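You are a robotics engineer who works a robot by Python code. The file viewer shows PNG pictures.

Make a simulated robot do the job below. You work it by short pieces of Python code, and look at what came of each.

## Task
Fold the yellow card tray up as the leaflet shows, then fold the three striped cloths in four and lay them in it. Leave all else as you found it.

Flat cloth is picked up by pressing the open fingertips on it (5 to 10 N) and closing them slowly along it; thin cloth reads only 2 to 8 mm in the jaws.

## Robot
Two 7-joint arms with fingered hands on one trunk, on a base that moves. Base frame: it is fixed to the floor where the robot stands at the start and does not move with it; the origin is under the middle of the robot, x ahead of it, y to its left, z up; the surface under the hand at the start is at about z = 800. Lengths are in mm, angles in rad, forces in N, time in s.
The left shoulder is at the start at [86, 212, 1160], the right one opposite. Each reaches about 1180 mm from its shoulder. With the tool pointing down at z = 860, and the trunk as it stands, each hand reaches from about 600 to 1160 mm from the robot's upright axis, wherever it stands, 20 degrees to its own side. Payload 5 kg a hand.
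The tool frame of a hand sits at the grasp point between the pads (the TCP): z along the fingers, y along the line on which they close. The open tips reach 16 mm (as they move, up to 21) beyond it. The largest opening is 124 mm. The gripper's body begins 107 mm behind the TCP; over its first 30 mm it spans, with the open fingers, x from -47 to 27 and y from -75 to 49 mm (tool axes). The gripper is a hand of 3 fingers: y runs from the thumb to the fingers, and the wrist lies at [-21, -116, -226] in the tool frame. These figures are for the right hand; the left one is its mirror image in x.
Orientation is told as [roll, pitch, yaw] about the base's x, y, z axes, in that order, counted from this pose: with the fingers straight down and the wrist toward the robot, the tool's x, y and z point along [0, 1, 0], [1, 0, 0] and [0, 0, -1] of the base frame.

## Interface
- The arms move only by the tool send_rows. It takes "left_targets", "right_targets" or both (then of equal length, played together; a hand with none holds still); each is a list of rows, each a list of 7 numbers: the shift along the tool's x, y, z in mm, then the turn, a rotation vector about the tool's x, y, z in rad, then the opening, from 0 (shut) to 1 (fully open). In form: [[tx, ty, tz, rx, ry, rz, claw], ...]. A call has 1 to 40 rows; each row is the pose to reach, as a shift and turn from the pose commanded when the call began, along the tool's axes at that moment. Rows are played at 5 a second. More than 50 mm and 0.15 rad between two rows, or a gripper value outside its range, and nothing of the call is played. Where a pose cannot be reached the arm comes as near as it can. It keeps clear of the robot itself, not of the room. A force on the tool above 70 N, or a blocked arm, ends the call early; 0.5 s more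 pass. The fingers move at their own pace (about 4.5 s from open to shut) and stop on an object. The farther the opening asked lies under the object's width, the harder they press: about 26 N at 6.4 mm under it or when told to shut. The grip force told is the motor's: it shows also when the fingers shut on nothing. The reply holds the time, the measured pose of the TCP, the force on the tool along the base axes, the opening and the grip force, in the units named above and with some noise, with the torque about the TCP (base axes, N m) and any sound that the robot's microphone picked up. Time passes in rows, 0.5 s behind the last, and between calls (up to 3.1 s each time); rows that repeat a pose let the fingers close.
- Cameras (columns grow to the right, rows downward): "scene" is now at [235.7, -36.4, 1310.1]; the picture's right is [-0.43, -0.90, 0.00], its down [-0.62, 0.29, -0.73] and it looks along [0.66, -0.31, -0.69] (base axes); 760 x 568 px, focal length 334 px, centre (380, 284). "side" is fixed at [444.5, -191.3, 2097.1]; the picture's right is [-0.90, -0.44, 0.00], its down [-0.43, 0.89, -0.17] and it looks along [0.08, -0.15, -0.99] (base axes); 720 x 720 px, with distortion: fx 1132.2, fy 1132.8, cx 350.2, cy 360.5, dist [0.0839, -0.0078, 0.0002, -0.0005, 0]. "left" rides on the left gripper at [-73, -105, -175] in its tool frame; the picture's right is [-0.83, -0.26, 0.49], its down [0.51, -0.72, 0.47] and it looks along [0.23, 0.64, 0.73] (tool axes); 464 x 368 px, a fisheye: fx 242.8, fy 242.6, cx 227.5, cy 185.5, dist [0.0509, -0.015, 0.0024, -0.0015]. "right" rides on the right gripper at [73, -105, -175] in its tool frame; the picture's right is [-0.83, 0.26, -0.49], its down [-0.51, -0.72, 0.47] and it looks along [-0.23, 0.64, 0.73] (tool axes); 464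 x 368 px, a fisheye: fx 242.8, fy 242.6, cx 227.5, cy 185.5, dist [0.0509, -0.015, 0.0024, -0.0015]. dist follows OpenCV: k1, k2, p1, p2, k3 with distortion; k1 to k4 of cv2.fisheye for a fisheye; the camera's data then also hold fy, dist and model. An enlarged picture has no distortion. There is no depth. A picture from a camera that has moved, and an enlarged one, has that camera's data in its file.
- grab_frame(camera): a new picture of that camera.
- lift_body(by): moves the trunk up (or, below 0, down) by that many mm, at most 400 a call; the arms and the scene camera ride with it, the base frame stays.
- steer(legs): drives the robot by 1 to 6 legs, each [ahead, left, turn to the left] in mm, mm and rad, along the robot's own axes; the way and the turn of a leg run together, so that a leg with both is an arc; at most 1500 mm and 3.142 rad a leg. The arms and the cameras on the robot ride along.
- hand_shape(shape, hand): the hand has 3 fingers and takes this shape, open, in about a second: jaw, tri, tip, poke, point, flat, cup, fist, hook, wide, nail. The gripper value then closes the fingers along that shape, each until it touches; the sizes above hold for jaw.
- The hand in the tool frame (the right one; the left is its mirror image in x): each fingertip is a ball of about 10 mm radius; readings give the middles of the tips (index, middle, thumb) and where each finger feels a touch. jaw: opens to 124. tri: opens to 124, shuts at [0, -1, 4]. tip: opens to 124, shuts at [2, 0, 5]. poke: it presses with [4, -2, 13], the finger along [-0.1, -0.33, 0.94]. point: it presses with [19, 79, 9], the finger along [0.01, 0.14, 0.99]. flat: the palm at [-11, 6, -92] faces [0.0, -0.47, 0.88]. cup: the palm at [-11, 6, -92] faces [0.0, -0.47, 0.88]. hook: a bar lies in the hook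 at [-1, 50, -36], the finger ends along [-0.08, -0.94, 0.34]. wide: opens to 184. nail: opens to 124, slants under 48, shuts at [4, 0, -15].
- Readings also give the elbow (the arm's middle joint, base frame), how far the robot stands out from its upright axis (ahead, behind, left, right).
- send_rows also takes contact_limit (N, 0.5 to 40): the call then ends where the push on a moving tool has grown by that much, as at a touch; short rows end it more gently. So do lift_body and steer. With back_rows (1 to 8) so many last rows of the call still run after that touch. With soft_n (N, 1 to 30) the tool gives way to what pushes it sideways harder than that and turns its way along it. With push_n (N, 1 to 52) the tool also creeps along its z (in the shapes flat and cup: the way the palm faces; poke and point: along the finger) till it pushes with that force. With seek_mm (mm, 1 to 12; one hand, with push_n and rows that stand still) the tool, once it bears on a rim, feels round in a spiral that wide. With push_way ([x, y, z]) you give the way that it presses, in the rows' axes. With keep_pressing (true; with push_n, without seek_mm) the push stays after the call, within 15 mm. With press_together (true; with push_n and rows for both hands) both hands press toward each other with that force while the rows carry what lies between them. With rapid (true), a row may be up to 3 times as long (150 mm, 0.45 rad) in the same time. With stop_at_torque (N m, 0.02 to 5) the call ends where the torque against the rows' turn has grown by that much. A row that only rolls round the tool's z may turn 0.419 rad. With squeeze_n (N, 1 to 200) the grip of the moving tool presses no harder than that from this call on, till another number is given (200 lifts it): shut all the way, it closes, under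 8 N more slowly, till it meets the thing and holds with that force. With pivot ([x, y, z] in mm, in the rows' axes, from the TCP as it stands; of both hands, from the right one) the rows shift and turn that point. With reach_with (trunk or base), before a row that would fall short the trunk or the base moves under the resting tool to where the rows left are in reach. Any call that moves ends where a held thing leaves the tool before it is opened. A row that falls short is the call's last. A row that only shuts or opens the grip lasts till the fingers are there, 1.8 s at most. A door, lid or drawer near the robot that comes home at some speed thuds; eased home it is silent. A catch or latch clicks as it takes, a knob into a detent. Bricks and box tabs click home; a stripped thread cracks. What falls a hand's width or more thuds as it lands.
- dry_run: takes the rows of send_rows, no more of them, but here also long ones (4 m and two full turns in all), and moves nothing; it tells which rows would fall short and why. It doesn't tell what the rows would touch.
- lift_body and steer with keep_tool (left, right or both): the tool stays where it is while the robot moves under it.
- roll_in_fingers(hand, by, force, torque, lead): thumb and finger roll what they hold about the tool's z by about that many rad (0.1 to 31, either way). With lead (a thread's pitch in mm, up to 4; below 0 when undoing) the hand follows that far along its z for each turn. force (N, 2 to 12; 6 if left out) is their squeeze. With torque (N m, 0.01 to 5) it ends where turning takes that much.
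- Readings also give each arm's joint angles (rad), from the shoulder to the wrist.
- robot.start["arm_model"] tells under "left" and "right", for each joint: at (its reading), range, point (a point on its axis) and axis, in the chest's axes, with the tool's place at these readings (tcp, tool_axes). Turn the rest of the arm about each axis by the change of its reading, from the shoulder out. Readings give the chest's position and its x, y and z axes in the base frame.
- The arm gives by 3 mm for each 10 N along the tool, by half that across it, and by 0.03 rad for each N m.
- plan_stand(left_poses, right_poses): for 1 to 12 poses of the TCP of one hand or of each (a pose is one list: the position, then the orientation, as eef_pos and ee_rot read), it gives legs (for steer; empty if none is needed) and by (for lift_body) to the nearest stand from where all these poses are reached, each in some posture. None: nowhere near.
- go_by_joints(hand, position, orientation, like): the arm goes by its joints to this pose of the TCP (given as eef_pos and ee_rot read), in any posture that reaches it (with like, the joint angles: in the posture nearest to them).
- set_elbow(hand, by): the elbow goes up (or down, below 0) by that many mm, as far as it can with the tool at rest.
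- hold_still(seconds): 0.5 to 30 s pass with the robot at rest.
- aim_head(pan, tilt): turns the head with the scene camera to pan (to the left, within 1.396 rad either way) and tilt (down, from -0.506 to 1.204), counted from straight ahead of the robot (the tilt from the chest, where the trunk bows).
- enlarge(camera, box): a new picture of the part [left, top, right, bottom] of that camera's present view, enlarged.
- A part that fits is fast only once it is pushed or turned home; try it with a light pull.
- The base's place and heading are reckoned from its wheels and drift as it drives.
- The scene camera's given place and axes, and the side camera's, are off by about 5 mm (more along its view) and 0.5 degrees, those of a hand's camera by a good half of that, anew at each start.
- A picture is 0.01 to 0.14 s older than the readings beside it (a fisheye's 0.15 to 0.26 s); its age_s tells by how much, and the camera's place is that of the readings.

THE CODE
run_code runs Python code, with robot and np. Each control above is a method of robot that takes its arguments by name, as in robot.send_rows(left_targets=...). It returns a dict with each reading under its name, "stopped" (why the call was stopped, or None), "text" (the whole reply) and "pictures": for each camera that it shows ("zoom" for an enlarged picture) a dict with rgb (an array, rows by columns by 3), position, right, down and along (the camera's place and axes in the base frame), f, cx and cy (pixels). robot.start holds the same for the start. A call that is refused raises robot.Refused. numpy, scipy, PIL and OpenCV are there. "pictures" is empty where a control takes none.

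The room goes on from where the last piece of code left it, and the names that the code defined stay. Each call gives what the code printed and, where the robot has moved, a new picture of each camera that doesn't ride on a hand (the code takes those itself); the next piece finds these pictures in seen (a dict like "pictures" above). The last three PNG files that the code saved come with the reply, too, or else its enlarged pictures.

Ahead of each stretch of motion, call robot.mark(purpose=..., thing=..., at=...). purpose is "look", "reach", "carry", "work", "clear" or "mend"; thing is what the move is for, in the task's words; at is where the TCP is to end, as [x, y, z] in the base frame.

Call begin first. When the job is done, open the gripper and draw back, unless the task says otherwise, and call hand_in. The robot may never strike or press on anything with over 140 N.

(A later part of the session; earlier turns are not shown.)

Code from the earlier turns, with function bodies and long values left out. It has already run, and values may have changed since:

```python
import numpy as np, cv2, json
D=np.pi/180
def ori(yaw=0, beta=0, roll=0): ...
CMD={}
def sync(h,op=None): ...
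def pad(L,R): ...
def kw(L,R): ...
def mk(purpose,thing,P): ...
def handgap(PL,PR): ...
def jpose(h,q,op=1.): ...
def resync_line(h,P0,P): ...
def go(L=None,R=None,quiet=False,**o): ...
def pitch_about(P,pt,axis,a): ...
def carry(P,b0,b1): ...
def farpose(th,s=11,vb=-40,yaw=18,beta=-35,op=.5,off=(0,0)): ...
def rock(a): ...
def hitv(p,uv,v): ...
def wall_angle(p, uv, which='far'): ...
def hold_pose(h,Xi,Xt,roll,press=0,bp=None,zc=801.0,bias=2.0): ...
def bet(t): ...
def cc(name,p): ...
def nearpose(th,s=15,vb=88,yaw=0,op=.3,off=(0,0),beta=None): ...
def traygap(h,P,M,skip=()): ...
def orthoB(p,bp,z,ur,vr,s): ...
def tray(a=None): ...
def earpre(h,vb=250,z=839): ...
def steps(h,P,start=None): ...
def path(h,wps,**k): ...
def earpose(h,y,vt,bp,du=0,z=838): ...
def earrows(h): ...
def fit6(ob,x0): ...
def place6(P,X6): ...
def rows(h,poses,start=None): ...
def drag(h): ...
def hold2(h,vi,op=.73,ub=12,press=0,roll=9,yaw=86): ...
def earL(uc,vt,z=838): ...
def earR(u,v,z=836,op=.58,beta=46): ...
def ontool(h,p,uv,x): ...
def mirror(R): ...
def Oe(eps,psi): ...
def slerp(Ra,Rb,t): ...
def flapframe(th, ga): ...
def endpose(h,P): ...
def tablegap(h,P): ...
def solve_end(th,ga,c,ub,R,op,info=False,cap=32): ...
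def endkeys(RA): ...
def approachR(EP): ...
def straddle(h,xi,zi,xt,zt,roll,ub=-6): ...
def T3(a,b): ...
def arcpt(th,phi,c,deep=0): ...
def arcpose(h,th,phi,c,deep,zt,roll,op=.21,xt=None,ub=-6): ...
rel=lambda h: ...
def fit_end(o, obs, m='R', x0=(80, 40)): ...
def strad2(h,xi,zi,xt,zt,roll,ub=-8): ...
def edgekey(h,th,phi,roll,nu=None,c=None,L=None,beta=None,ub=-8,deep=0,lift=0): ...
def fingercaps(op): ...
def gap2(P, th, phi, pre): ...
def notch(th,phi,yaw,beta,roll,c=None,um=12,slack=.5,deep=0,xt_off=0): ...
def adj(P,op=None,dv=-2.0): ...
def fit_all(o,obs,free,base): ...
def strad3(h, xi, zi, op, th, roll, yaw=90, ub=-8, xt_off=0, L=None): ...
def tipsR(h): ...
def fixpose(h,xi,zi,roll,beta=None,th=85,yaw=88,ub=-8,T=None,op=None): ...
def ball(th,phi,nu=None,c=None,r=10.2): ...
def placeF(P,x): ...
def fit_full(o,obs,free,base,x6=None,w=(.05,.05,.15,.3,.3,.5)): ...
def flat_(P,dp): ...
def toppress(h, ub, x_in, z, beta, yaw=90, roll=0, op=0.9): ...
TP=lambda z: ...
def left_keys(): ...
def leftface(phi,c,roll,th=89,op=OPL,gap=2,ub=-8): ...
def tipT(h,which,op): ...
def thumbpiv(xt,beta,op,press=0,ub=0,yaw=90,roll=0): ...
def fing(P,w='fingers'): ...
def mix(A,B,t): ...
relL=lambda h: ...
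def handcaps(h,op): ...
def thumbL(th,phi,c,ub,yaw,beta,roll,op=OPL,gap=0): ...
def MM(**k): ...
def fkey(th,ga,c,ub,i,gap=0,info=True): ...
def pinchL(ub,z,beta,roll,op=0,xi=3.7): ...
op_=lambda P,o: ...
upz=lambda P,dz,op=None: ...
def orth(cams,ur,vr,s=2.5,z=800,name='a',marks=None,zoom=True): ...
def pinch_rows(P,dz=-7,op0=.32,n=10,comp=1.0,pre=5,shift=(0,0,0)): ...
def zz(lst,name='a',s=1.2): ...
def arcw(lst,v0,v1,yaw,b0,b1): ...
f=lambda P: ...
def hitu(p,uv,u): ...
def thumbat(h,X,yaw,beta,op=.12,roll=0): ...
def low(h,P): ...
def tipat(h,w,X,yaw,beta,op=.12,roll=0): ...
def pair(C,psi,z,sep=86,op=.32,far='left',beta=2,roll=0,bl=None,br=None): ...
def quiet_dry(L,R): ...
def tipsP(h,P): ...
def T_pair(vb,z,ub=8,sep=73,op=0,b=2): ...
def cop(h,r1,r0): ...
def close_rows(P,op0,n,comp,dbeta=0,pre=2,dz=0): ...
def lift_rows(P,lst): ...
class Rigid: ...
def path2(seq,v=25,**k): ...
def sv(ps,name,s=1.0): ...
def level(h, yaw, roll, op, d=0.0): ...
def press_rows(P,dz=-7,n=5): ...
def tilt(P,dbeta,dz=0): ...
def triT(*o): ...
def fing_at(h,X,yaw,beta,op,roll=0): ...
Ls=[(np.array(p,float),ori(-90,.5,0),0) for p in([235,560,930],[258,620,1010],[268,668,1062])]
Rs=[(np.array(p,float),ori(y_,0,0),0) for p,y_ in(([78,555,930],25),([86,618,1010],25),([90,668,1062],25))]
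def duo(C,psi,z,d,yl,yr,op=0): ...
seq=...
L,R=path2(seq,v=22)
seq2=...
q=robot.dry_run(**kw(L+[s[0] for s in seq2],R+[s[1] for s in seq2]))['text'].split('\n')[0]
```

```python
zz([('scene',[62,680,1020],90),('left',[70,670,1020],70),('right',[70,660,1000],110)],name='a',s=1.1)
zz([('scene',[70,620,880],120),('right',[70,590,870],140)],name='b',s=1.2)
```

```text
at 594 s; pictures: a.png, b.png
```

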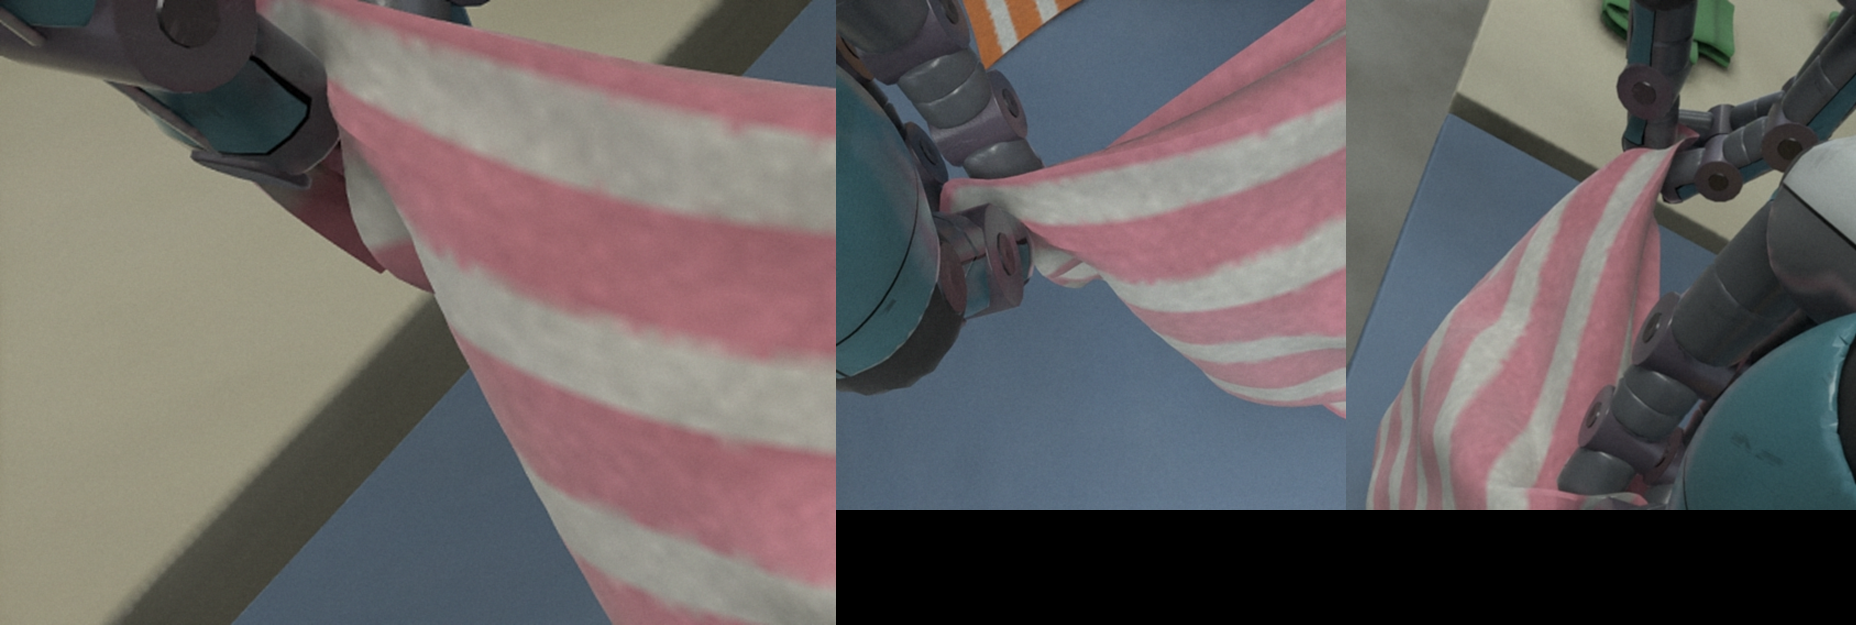

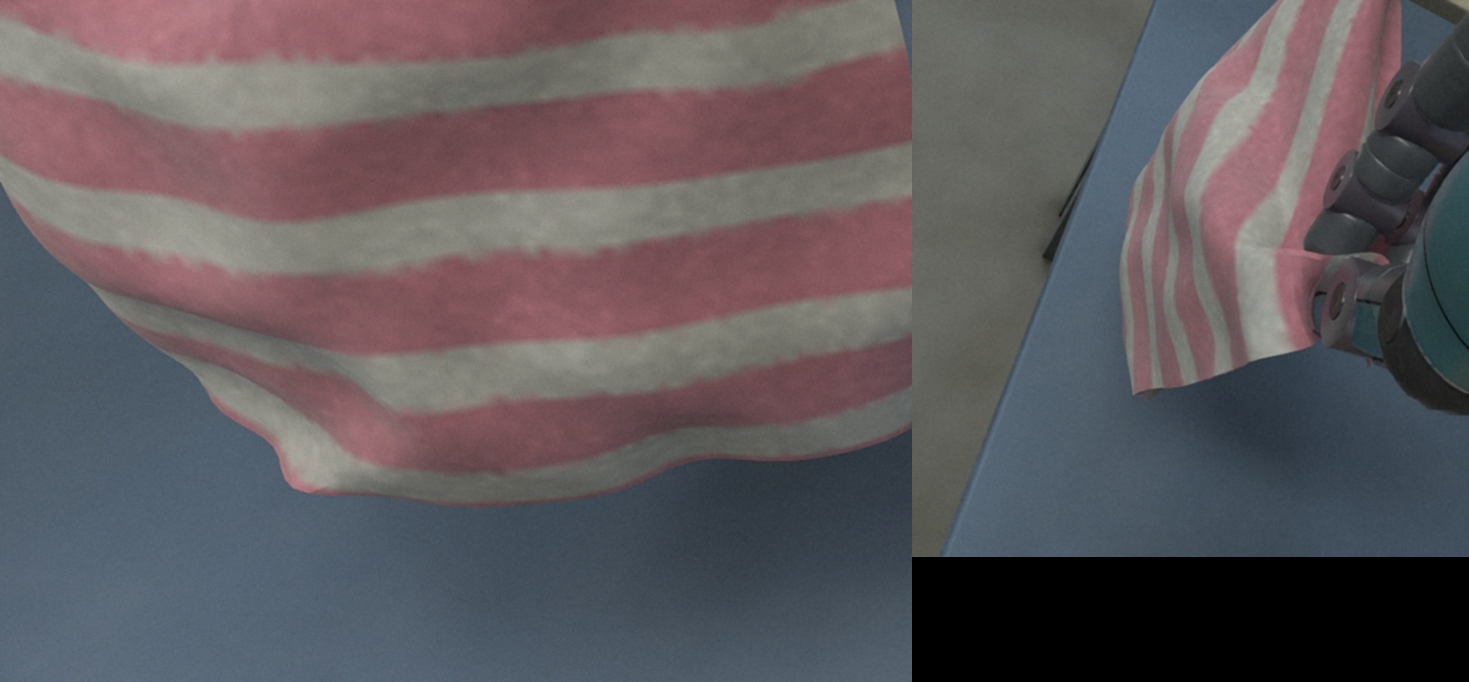

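```python
PL_=(np.array([62,677,1066.]),ori(28,0,22),0)
L=path('left',[PL_],v=10,w=.12)
print(len(L),min(handgap(a,CMD['right']) for a in L))
q=robot.dry_run(**kw(L,None))['text'].split('\n')[0]; print(q)
if 'every row' in q and min(handgap(a,CMD['right']) for a in L)[0]>15:
    mk('mend','pink striped cloth',L)
    r=go(L,None)
    zz([('scene',[62,612,940],200),('left',[62,620,960],130),('right',[62,620,930],130)],name='a',s=1.0)
```

```text
8 (np.float64(-4.3), 'cam', 'palm')
every row is in reach
at 594 s; pictures: scene, side
```

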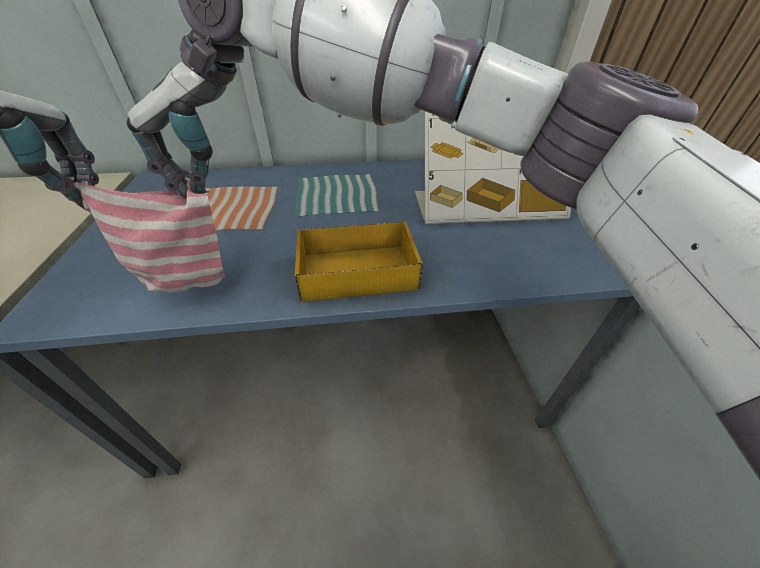

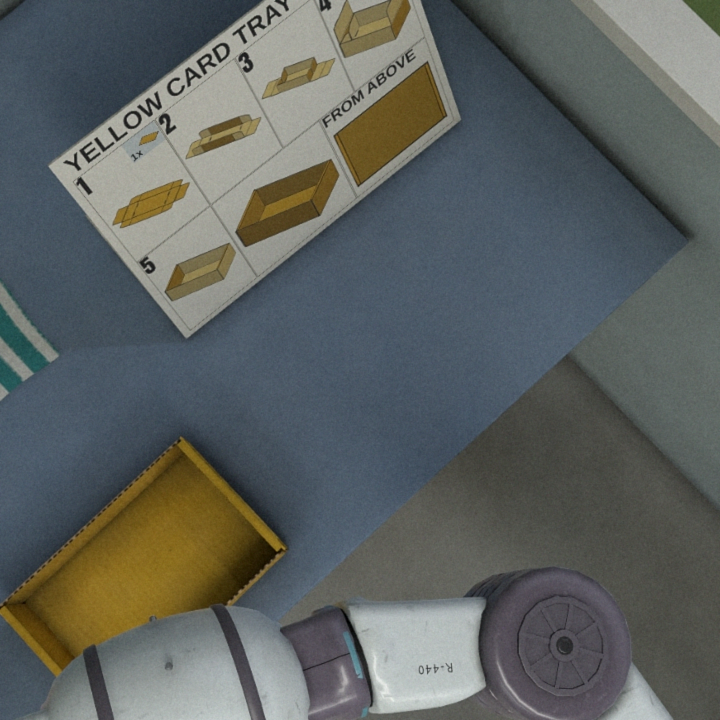

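```python
L=path('left',[(np.array([62,680,1050.]),ori(10,0,0),0)],n=4); R=path('right',[(np.array([62,510,1094.]),ori(80,.5,0),0)],n=4)
print(min(handgap(a,b) for a,b in zip(L,R)))
q=robot.dry_run(**kw(L,R))['text'].split('\n')[0]; print(q)
if 'every row' in q and min(handgap(a,b) for a,b in zip(L,R))[0]>15:
    mk('mend','pink striped cloth',R)
    r=go(L,R)
    zz([('scene',[62,612,950],210),('left',[62,620,960],130),('right',[62,620,930],130)],name='a',s=1.0)
```

```text
(np.float64(71.0), 'cam', 'palm')
every row is in reach
t 595.3 stopped None
  left T [  62.88  680.26 1048.9 ] rpy [-0.   -0.23  9.95] F [ 0.08 -0.95  0.1 ] w 6.7 g 25.8 elb [-424.  923. 1229.]
  right T [  62.02  510.7  1094.  ] rpy [ 0.   -0.29 80.03] F [-0.93  0.91 -1.1 ] w 1.2 g 25.4 elb [-149.   18. 1211.]
   > left joints allow a turn about the tool's z of: [3.491, -2.443]
   > right joints allow a turn about the tool's z of: [2.967, -1.396]
at 596 s; pictures: scene, side, a.png
```

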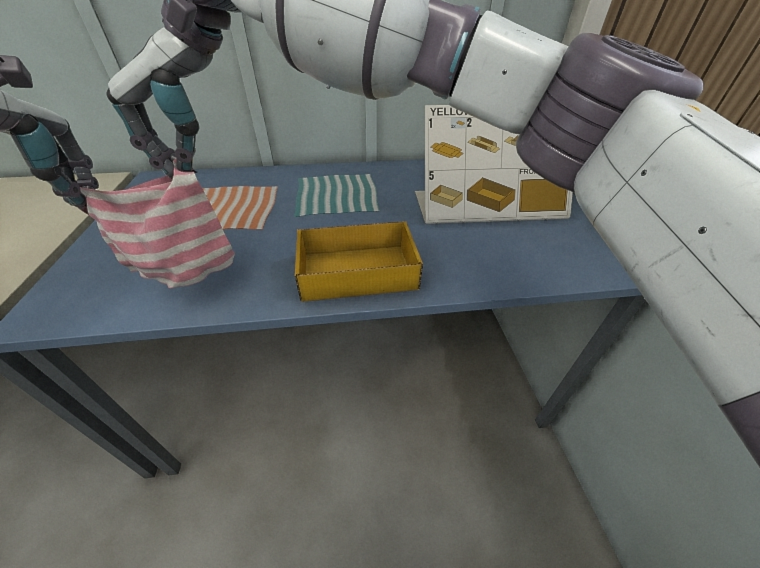

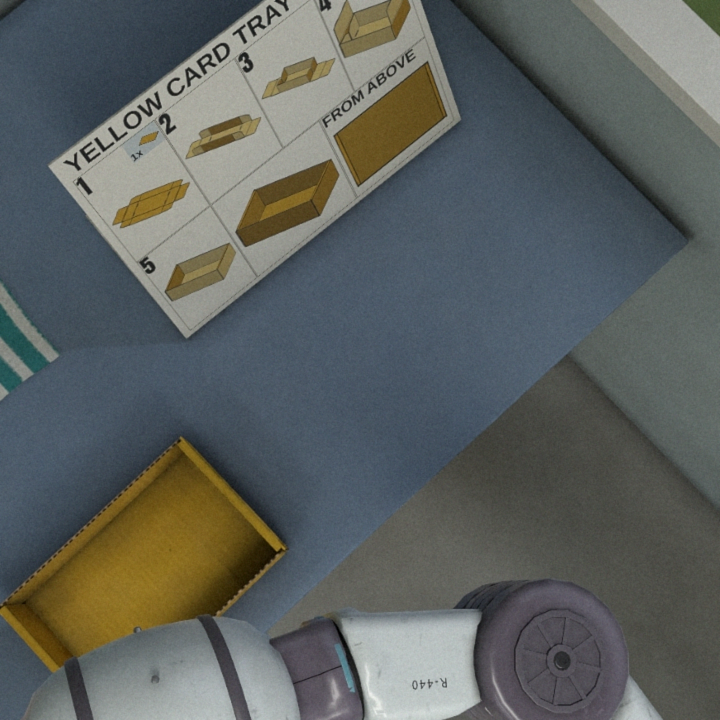

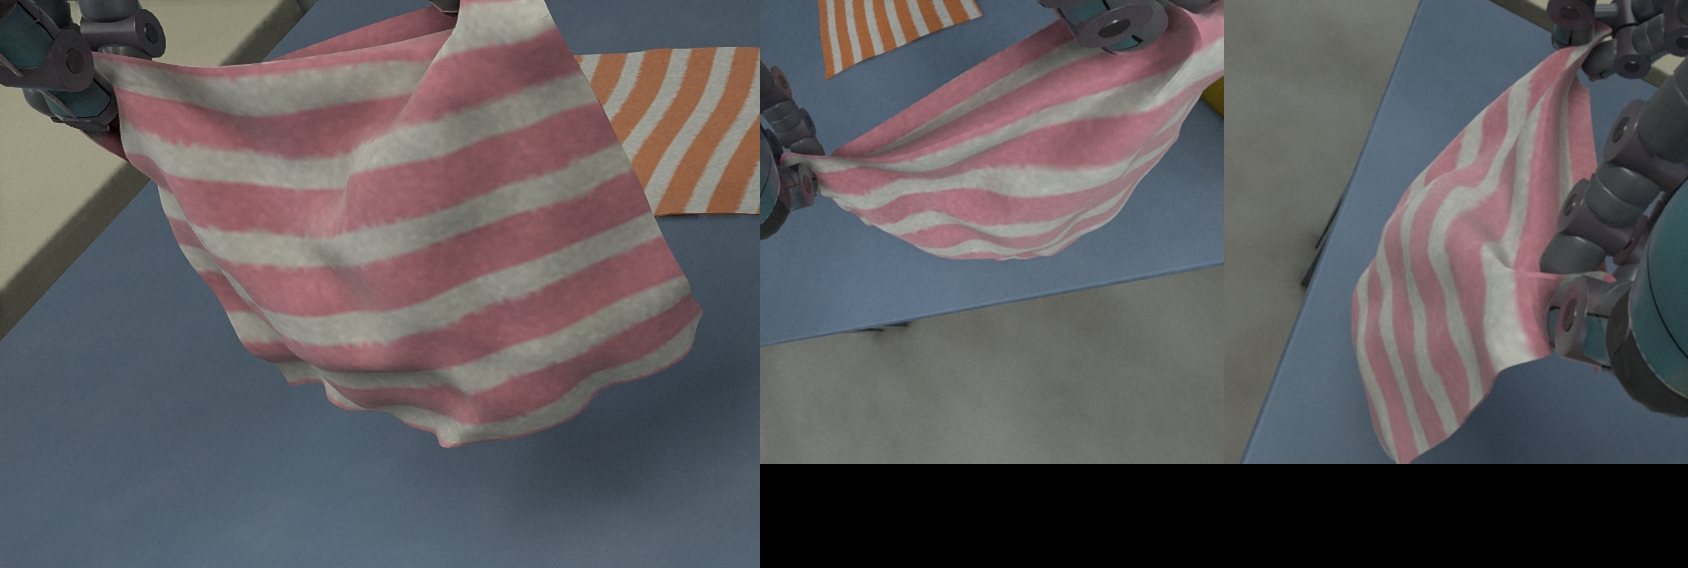

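```python
def LR(ul,zl,ur,zr,yl,yr,op=0,vl=681,vr=508): return (np.array([ul,vl,zl],float),ori(yl,0,0),op),(np.array([ur,vr,zr],float),ori(yr,.5,0),op)
seq2=[LR(74,1015,76,1043,8,78),LR(105,975,108,1000,6,76),LR(170,908,178,930,4,68),LR(228,850,244,866,2,60),LR(252,826,276,830,0,55)]
L,R=path2(seq2,v=18)
q=robot.dry_run(**kw(L,R))['text'].split('\n')[0]; print(len(L),q,min(handgap(a,b) for a,b in zip(L,R)),[round(np.linalg.norm(a[0]-b[0])) for a,b in zip(L,R)][::3])
if 'every row' in q:
    mk('mend','pink striped cloth',R)
    r=go(L,R)
    orth(['scene','left','right'],(10,340),(440,760),s=1.9,z=801,name='b')
```

```text
19 every row is in reach (np.float64(72.3), 'cam', 'palm') [176, 176, 175, 174, 174, 175, 175]
t 600.4 stopped None
  left T [252.39 681.08 824.9 ] rpy [0.11 0.17 0.16] F [ 0.16 -1.13  0.2 ] w 6.4 g 26.3 elb [-276.  824. 1151.]
  right T [276.15 508.1  829.7 ] rpy [-0.11 -0.52 54.93] F [-0.62  0.93 -0.6 ] w 0.9 g 25.7 elb [-164.  191. 1091.]
   > left joints allow a turn about the tool's z of: [1.222, -1.92]
   > right joints allow a turn about the tool's z of: [1.396, 0.0]
at 600 s; pictures: scene, side, b.png
```

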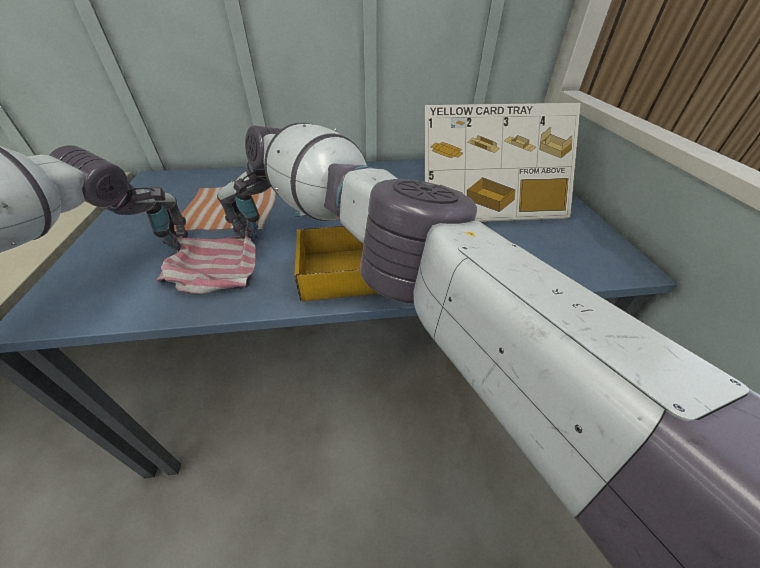

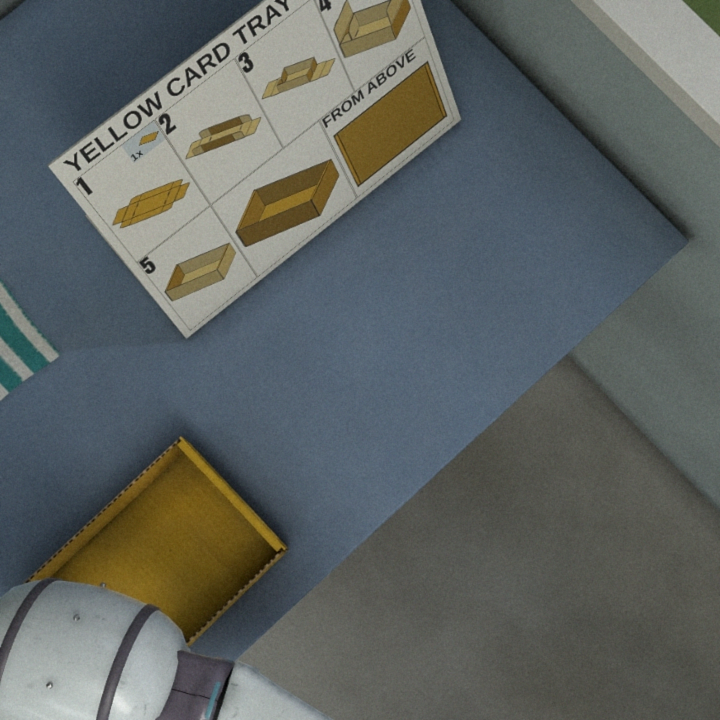

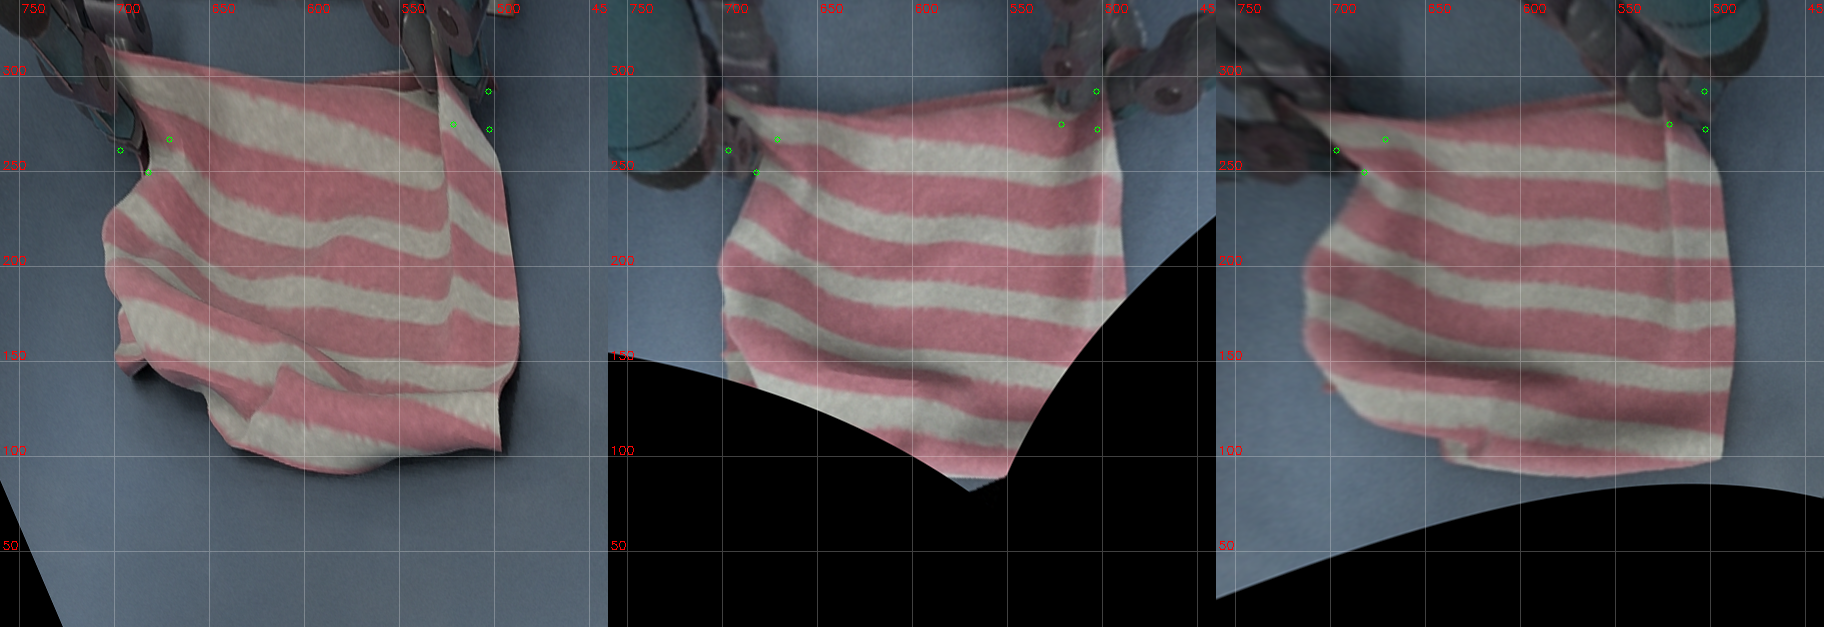

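```python
PL_,PR_=CMD['left'],CMD['right']
def rel(P,lst):
    y=P[1][:,1].copy(); y[2]=0; y/=np.linalg.norm(y)
    return [(P[0]+y*s+[0,0,z],P[1],o) for s,z,o in lst]
L=rel(PL_,[(2,0,.1),(6,0,.18),(10,1,.26),(13,5,.33),(13,18,.36),(8,38,.36)]); R=rel(PR_,[(-2,0,.1),(-6,0,.18),(-10,1,.26),(-13,5,.33),(-13,18,.36),(-8,38,.36)])
L+=path('left',[(np.array([215,695,885.]),ori(-10,.6,0),.36)],n=7,start=L[-1]); R+=path('right',[(np.array([200,492,885.]),ori(16,.6,0),.36)],n=7,start=R[-1])
print(len(L),len(R),min(handgap(a,b) for a,b in zip(*pad(L,R))))
q=robot.dry_run(**kw(L,R))['text'].split('\n')[0]; print(q)
if 'every row' in q:
    mk('clear','pink striped cloth',R)
    r=go(L,R)
    orth(['scene','left','right'],(50,350),(450,750),s=2,z=801,name='b')
    zz([('scene',[200,680,805],100),('left',[200,680,805],100),('right',[200,680,805],110)],name='a',s=1.0)
```

```text
13 13 (np.float64(59.3), 'cam', 'cam')
every row is in reach
t 603.6 stopped None
  left T [215.24 695.76 883.9 ] rpy [ 0.   -0.69 -9.99] F [-0.26  0.11 -0.2 ] w 42.9 g 0.0 elb [-318.  863. 1169.]
  right T [200.54 491.9  884.4 ] rpy [-0.11 -0.69 16.03] F [-0.85 -0.04 -0.6 ] w 44.1 g 0.0 elb [-144.   68. 1170.]
   > left joints allow a turn about the tool's z of: [1.396, -2.618]
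   > right joints allow a turn about the tool's z of: [1.396, -1.396]
at 604 s; pictures: scene, side, b.png, a.png
```

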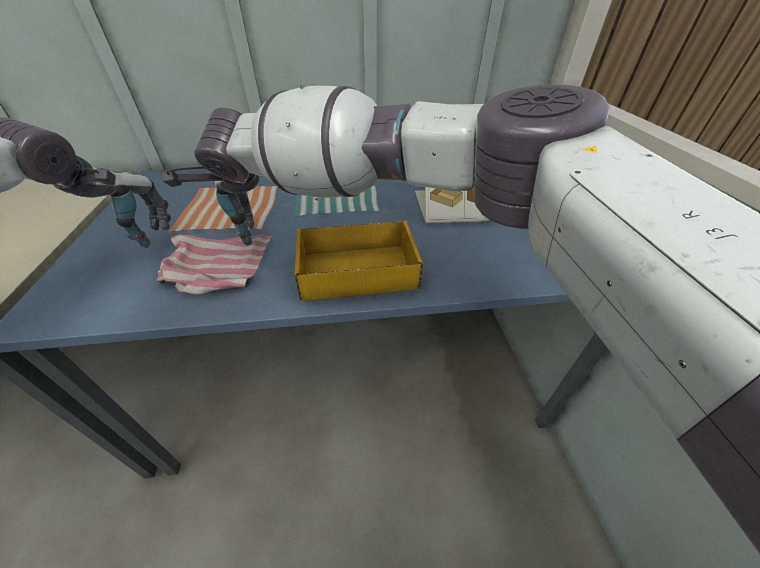

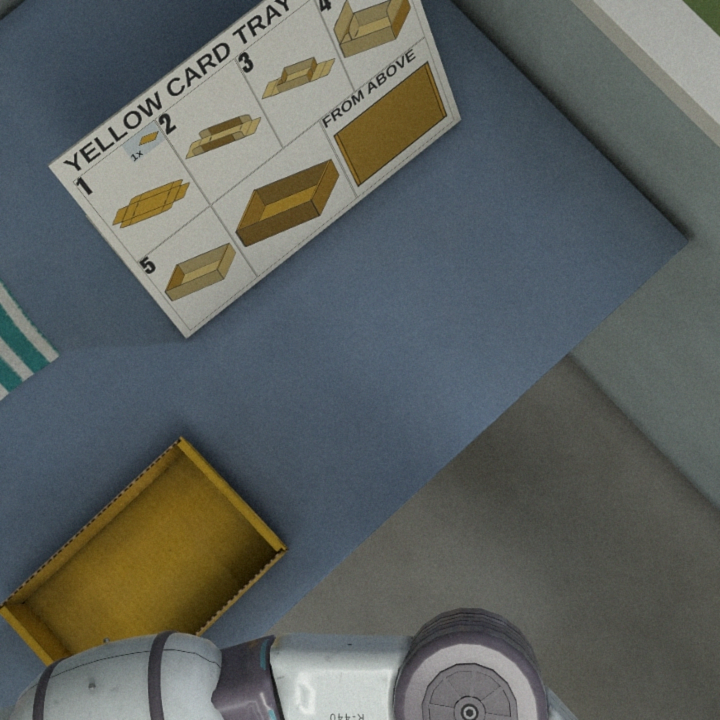

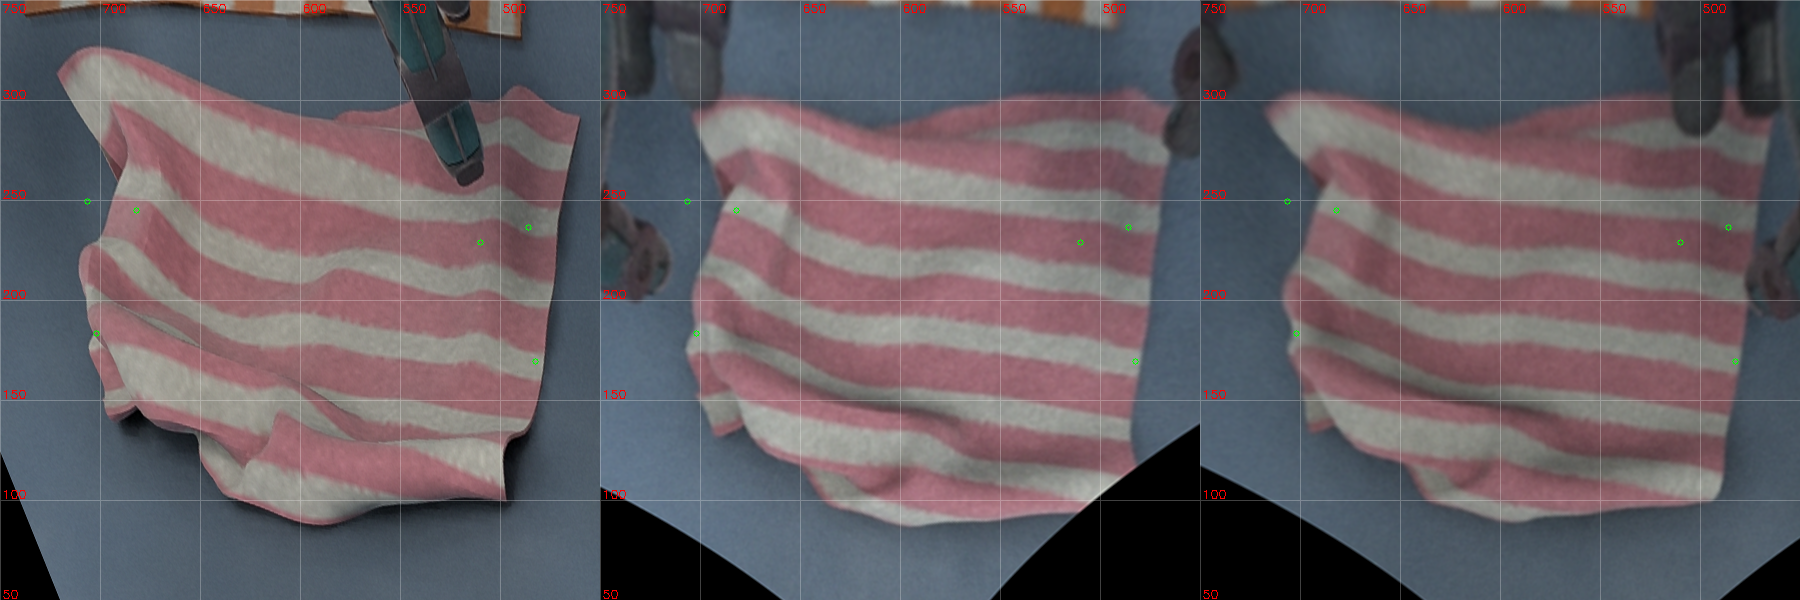

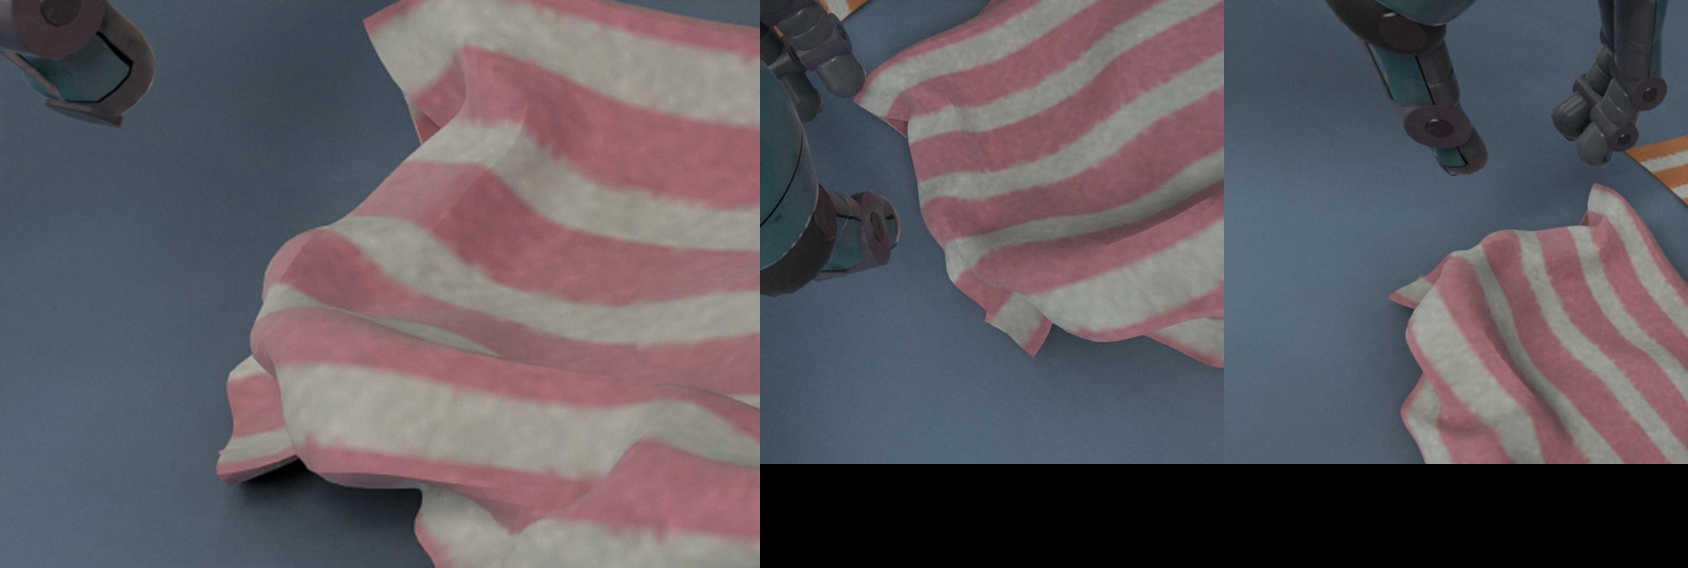

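```python
op=.365
def mid_at(h,X,yaw,beta,op,roll=0):
    R=ori(yaw,beta,roll); m=((tipT(h,'index',op)*.64+tipT(h,'middle',op)*.36)+tipT(h,'thumb',op))/2
    return (np.array(X,float)-R@m,R,op)
GL=mid_at('left',[200,662,817],-20,.7,op); GR=mid_at('right',[179,501,817],9,.7,op)
print(handgap(GL,GR),tipsP('left',GL),tipsP('right',GR))
L=path('left',[upz(GL,26)],v=14); R=path('right',[upz(GR,26)],n=len(L))
if min(handgap(a,b) for a,b in zip(*pad(L,R)))[0]>14:
    mk('reach','pink striped cloth',R)
    r=go(L,R)
    orth(['scene','left','right'],(120,270),(460,720),s=2.4,z=801,name='b',marks=[[200,662,0],[179,501,0]]+tipsP('left',GL)+tipsP('right',GR))
```

```text
(np.float64(23.7), 'cam', 'cam') [array([227.8, 642.6, 816.8]), array([236.4, 665.2, 816.8]), array([169.1, 673.2, 817.2])] [array([209.9, 514.7, 816.8]), array([214.1, 490.9, 816.8]), array([146.6, 495.9, 817.2])]
t 605.2 stopped None
  left T [200.95 662.26 847.1 ] rpy [ -0.23  -0.69 -19.96] F [-0.32 -0.03 -0.1 ] w 43.2 g 0.0 elb [-316.  861. 1153.]
  right T [179.65 501.35 847.4 ] rpy [ 0.17 -0.8   8.81] F [-0.98  0.01 -0.7 ] w 44.1 g 0.1 elb [-143.   79. 1154.]
   > left joints allow a turn about the tool's z of: [1.396, -1.92]
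   > right joints allow a turn about the tool's z of: [1.222, -1.745]
at 605 s; pictures: scene, side, b.png
```

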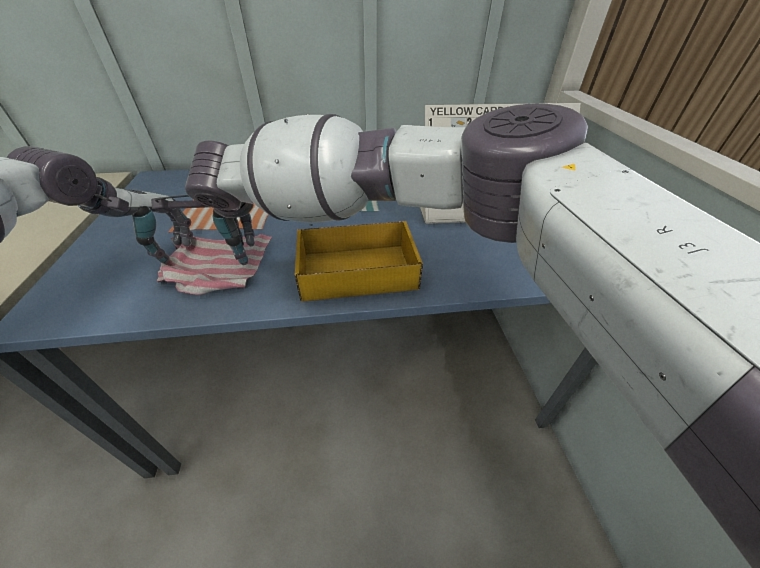

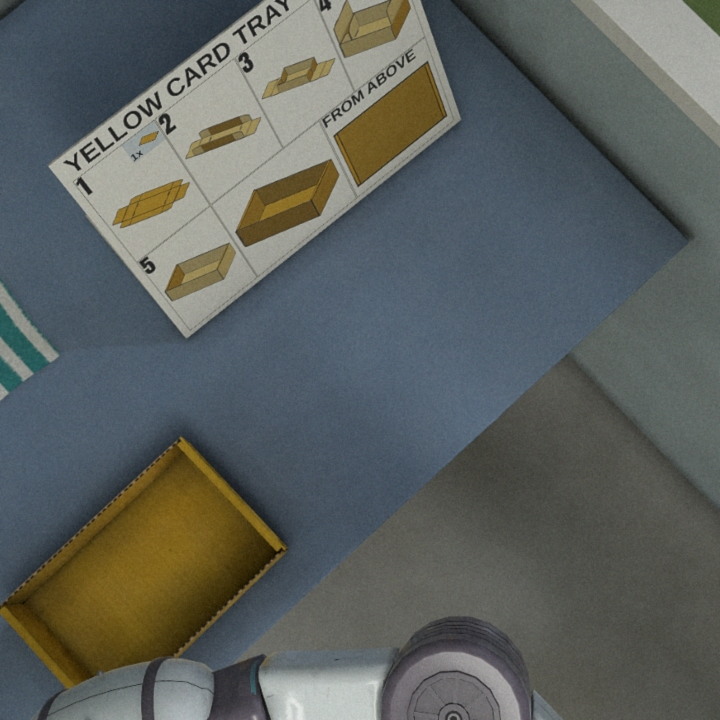

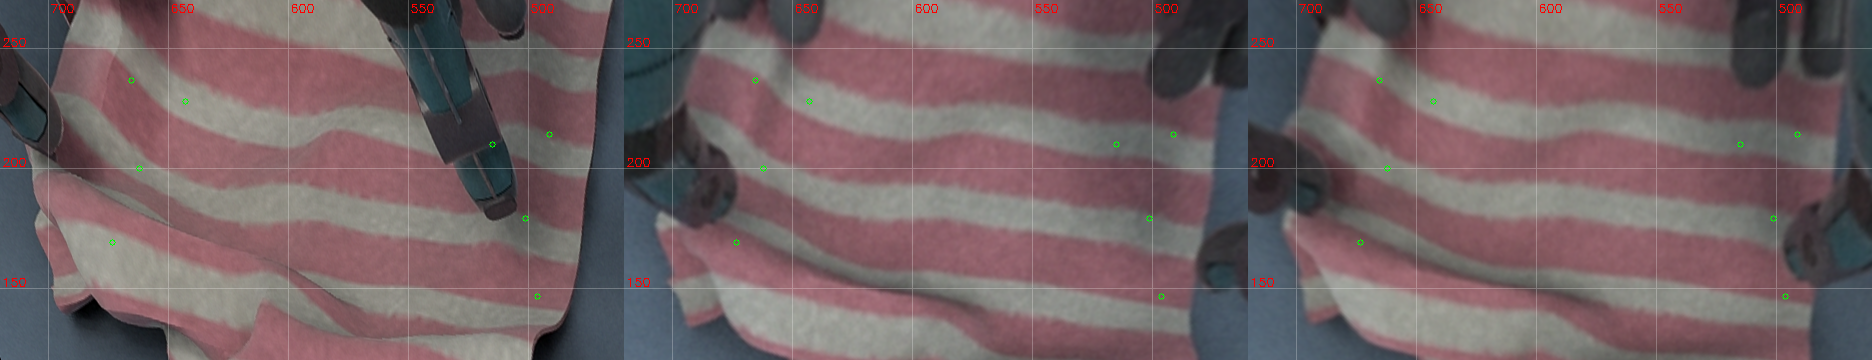

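```python
op=.335
GL=mid_at('left',[202,661,817],-20,.7,op); GR=mid_at('right',[179,501,817],9,.7,op)
L=path('left',[GL],v=9); R=path('right',[GR],n=len(L))
mk('reach','pink striped cloth',R)
r=go(L,R,quiet=True)
if not r['stopped']:
    L=pinch_rows(CMD['left'],-7.5,op,8,0,pre=4); R=pinch_rows(CMD['right'],-7.5,op,8,0,pre=4)
    mk('work','pink striped cloth',R)
    r2=go(L,R,push_n=7)
    for h in('left','right'): CMD[h]=op_(CMD[h],0)
    if not r2['stopped']:
        zs=(3,8,16,28,42,56)
        L=[(CMD['left'][0]+[0,z/56*2,z],CMD['left'][1],0) for z in zs]; R=[(CMD['right'][0]+[0,-z/56*2,z],CMD['right'][1],0) for z in zs]
        mk('work','pink striped cloth',R)
        r=go(L,R)
zz([('scene',[190,590,830],150),('left',[190,590,840],120),('right',[190,590,840],120)],name='a',s=1.0)
```

```text
t 612.0 stopped None
  left T [202.31 660.34 814.1 ] rpy [ -0.29  -1.2  -19.96] F [-1.46  0.36  8.1 ] w 7.2 g 25.7 elb [-312.  857. 1135.]
  right T [179.04 502.51 813.5 ] rpy [ 0.4  -1.09  9.04] F [-0.87  1.26  5.6 ] w 7.8 g 25.7 elb [-144.   83. 1133.]
   > left_mean force: [-0.08, 0.17, 7.0]
   > right_mean force: [-0.64, 0.06, 6.88]
   > right_touch: [[13.6, 12.8, 14.0], -, -]
   > left joints allow a turn about the tool's z of: [1.396, -2.793]
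   > right joints allow a turn about the tool's z of: [1.222, -1.571]
t 614.1 stopped None
  left T [203.08 662.62 864.  ] rpy [ -0.17  -0.69 -19.96] F [ 0.12 -0.28 -0.4 ] w 3.8 g 25.9 elb [-317.  862. 1152.]
  right T [180.27 499.88 863.8 ] rpy [ 0.23 -0.8   8.92] F [-0.89  0.05 -0.9 ] w 5.8 g 25.7 elb [-143.   76. 1163.]
   > left joints allow a turn about the tool's z of: [1.396, -1.745]
   > right joints allow a turn about the tool's z of: [1.396, -1.745]
at 615 s; pictures: scene, side, a.png
```

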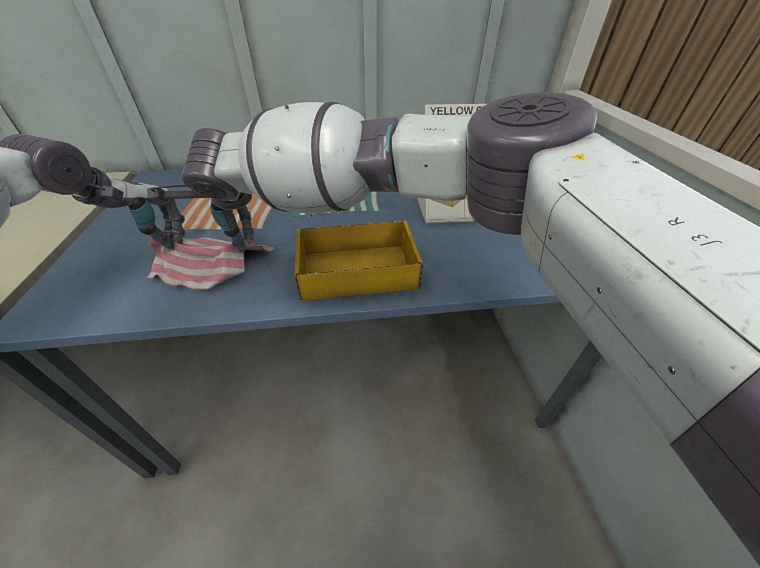

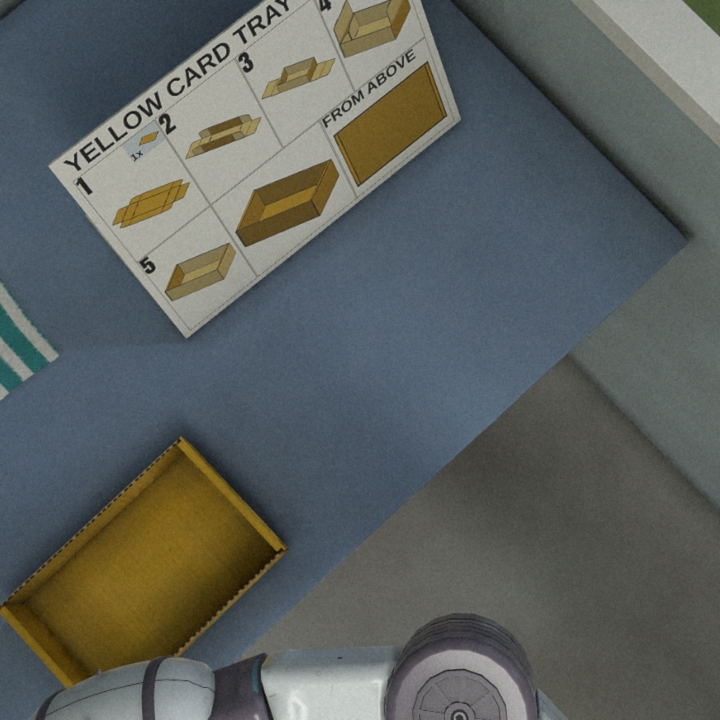

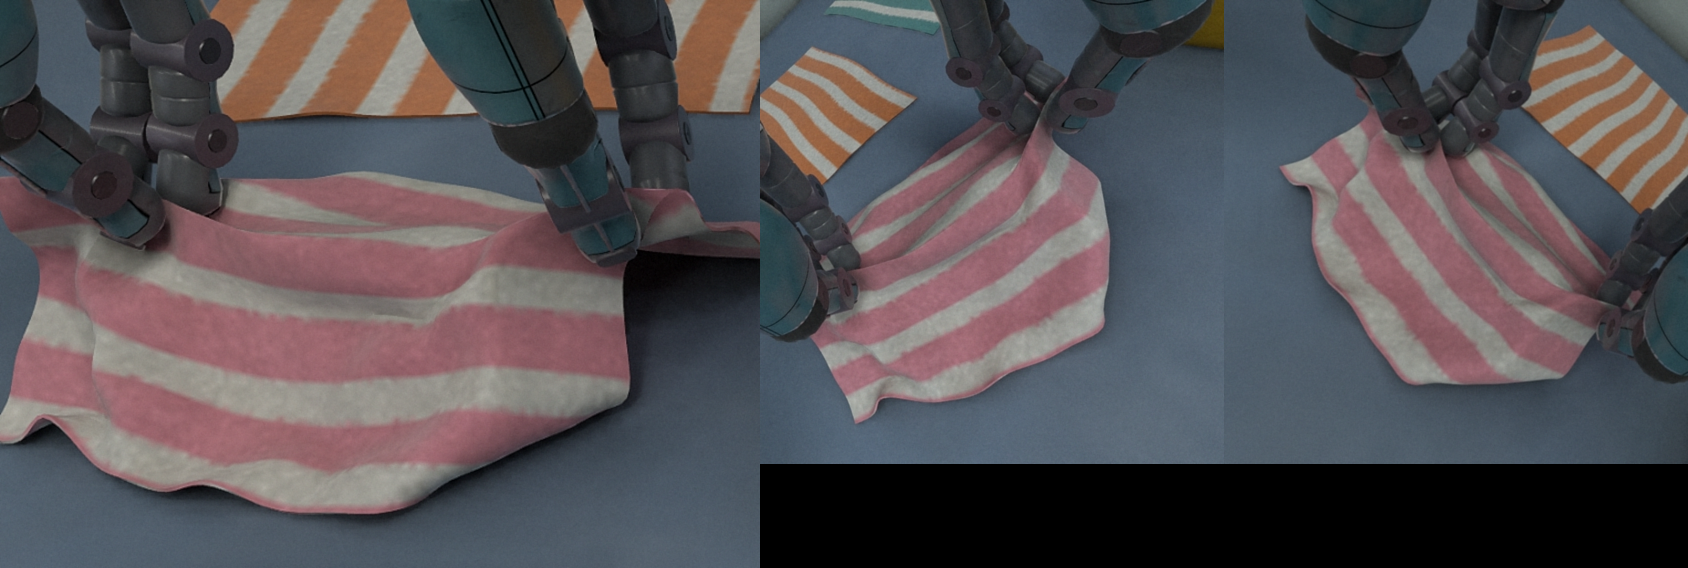

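```python
sync('left',0); sync('right',0)
seq=[((np.array([180,667,905.]),ori(-17,.5,0),0),(np.array([166,499,905.]),ori(9,.5,0),0)),((np.array([125,672,950.]),ori(-12,.5,0),0),(np.array([121,499,950.]),ori(9,.5,0),0)),((np.array([78,674,957.]),ori(-9,.5,0),0),(np.array([78,500,957.]),ori(9,.5,0),0))]
L,R=path2(seq,v=18)
print(len(L),min(handgap(a,b) for a,b in zip(L,R)))
q=robot.dry_run(**kw(L,R))['text'].split('\n')[0]; print(q)
if 'every row' in q:
    mk('work','pink striped cloth',R)
    r=go(L,R)
    zz([('scene',[78,590,900],160),('left',[78,580,900],120),('right',[78,600,900],120)],name='a',s=1.0)
```

```text
12 (np.float64(9.4), 'cam', 'cam')
every row is in reach
t 617.8 stopped None
  left T [ 77.76 672.92 957.  ] rpy [ 0.   -0.57 -9.18] F [-0.57 -2.74 -0.5 ] w 2.6 g 25.9 elb [-423.  928. 1188.]
  right T [ 77.17 500.42 957.2 ] rpy [-0.11 -0.4   8.92] F [-0.72  2.96 -0.8 ] w 5.5 g 25.9 elb [-151.   36. 1228.]
   > left joints allow a turn about the tool's z of: [3.142, -2.618]
   > right joints allow a turn about the tool's z of: [1.92, -2.618]
at 620 s; pictures: scene, side, a.png
```

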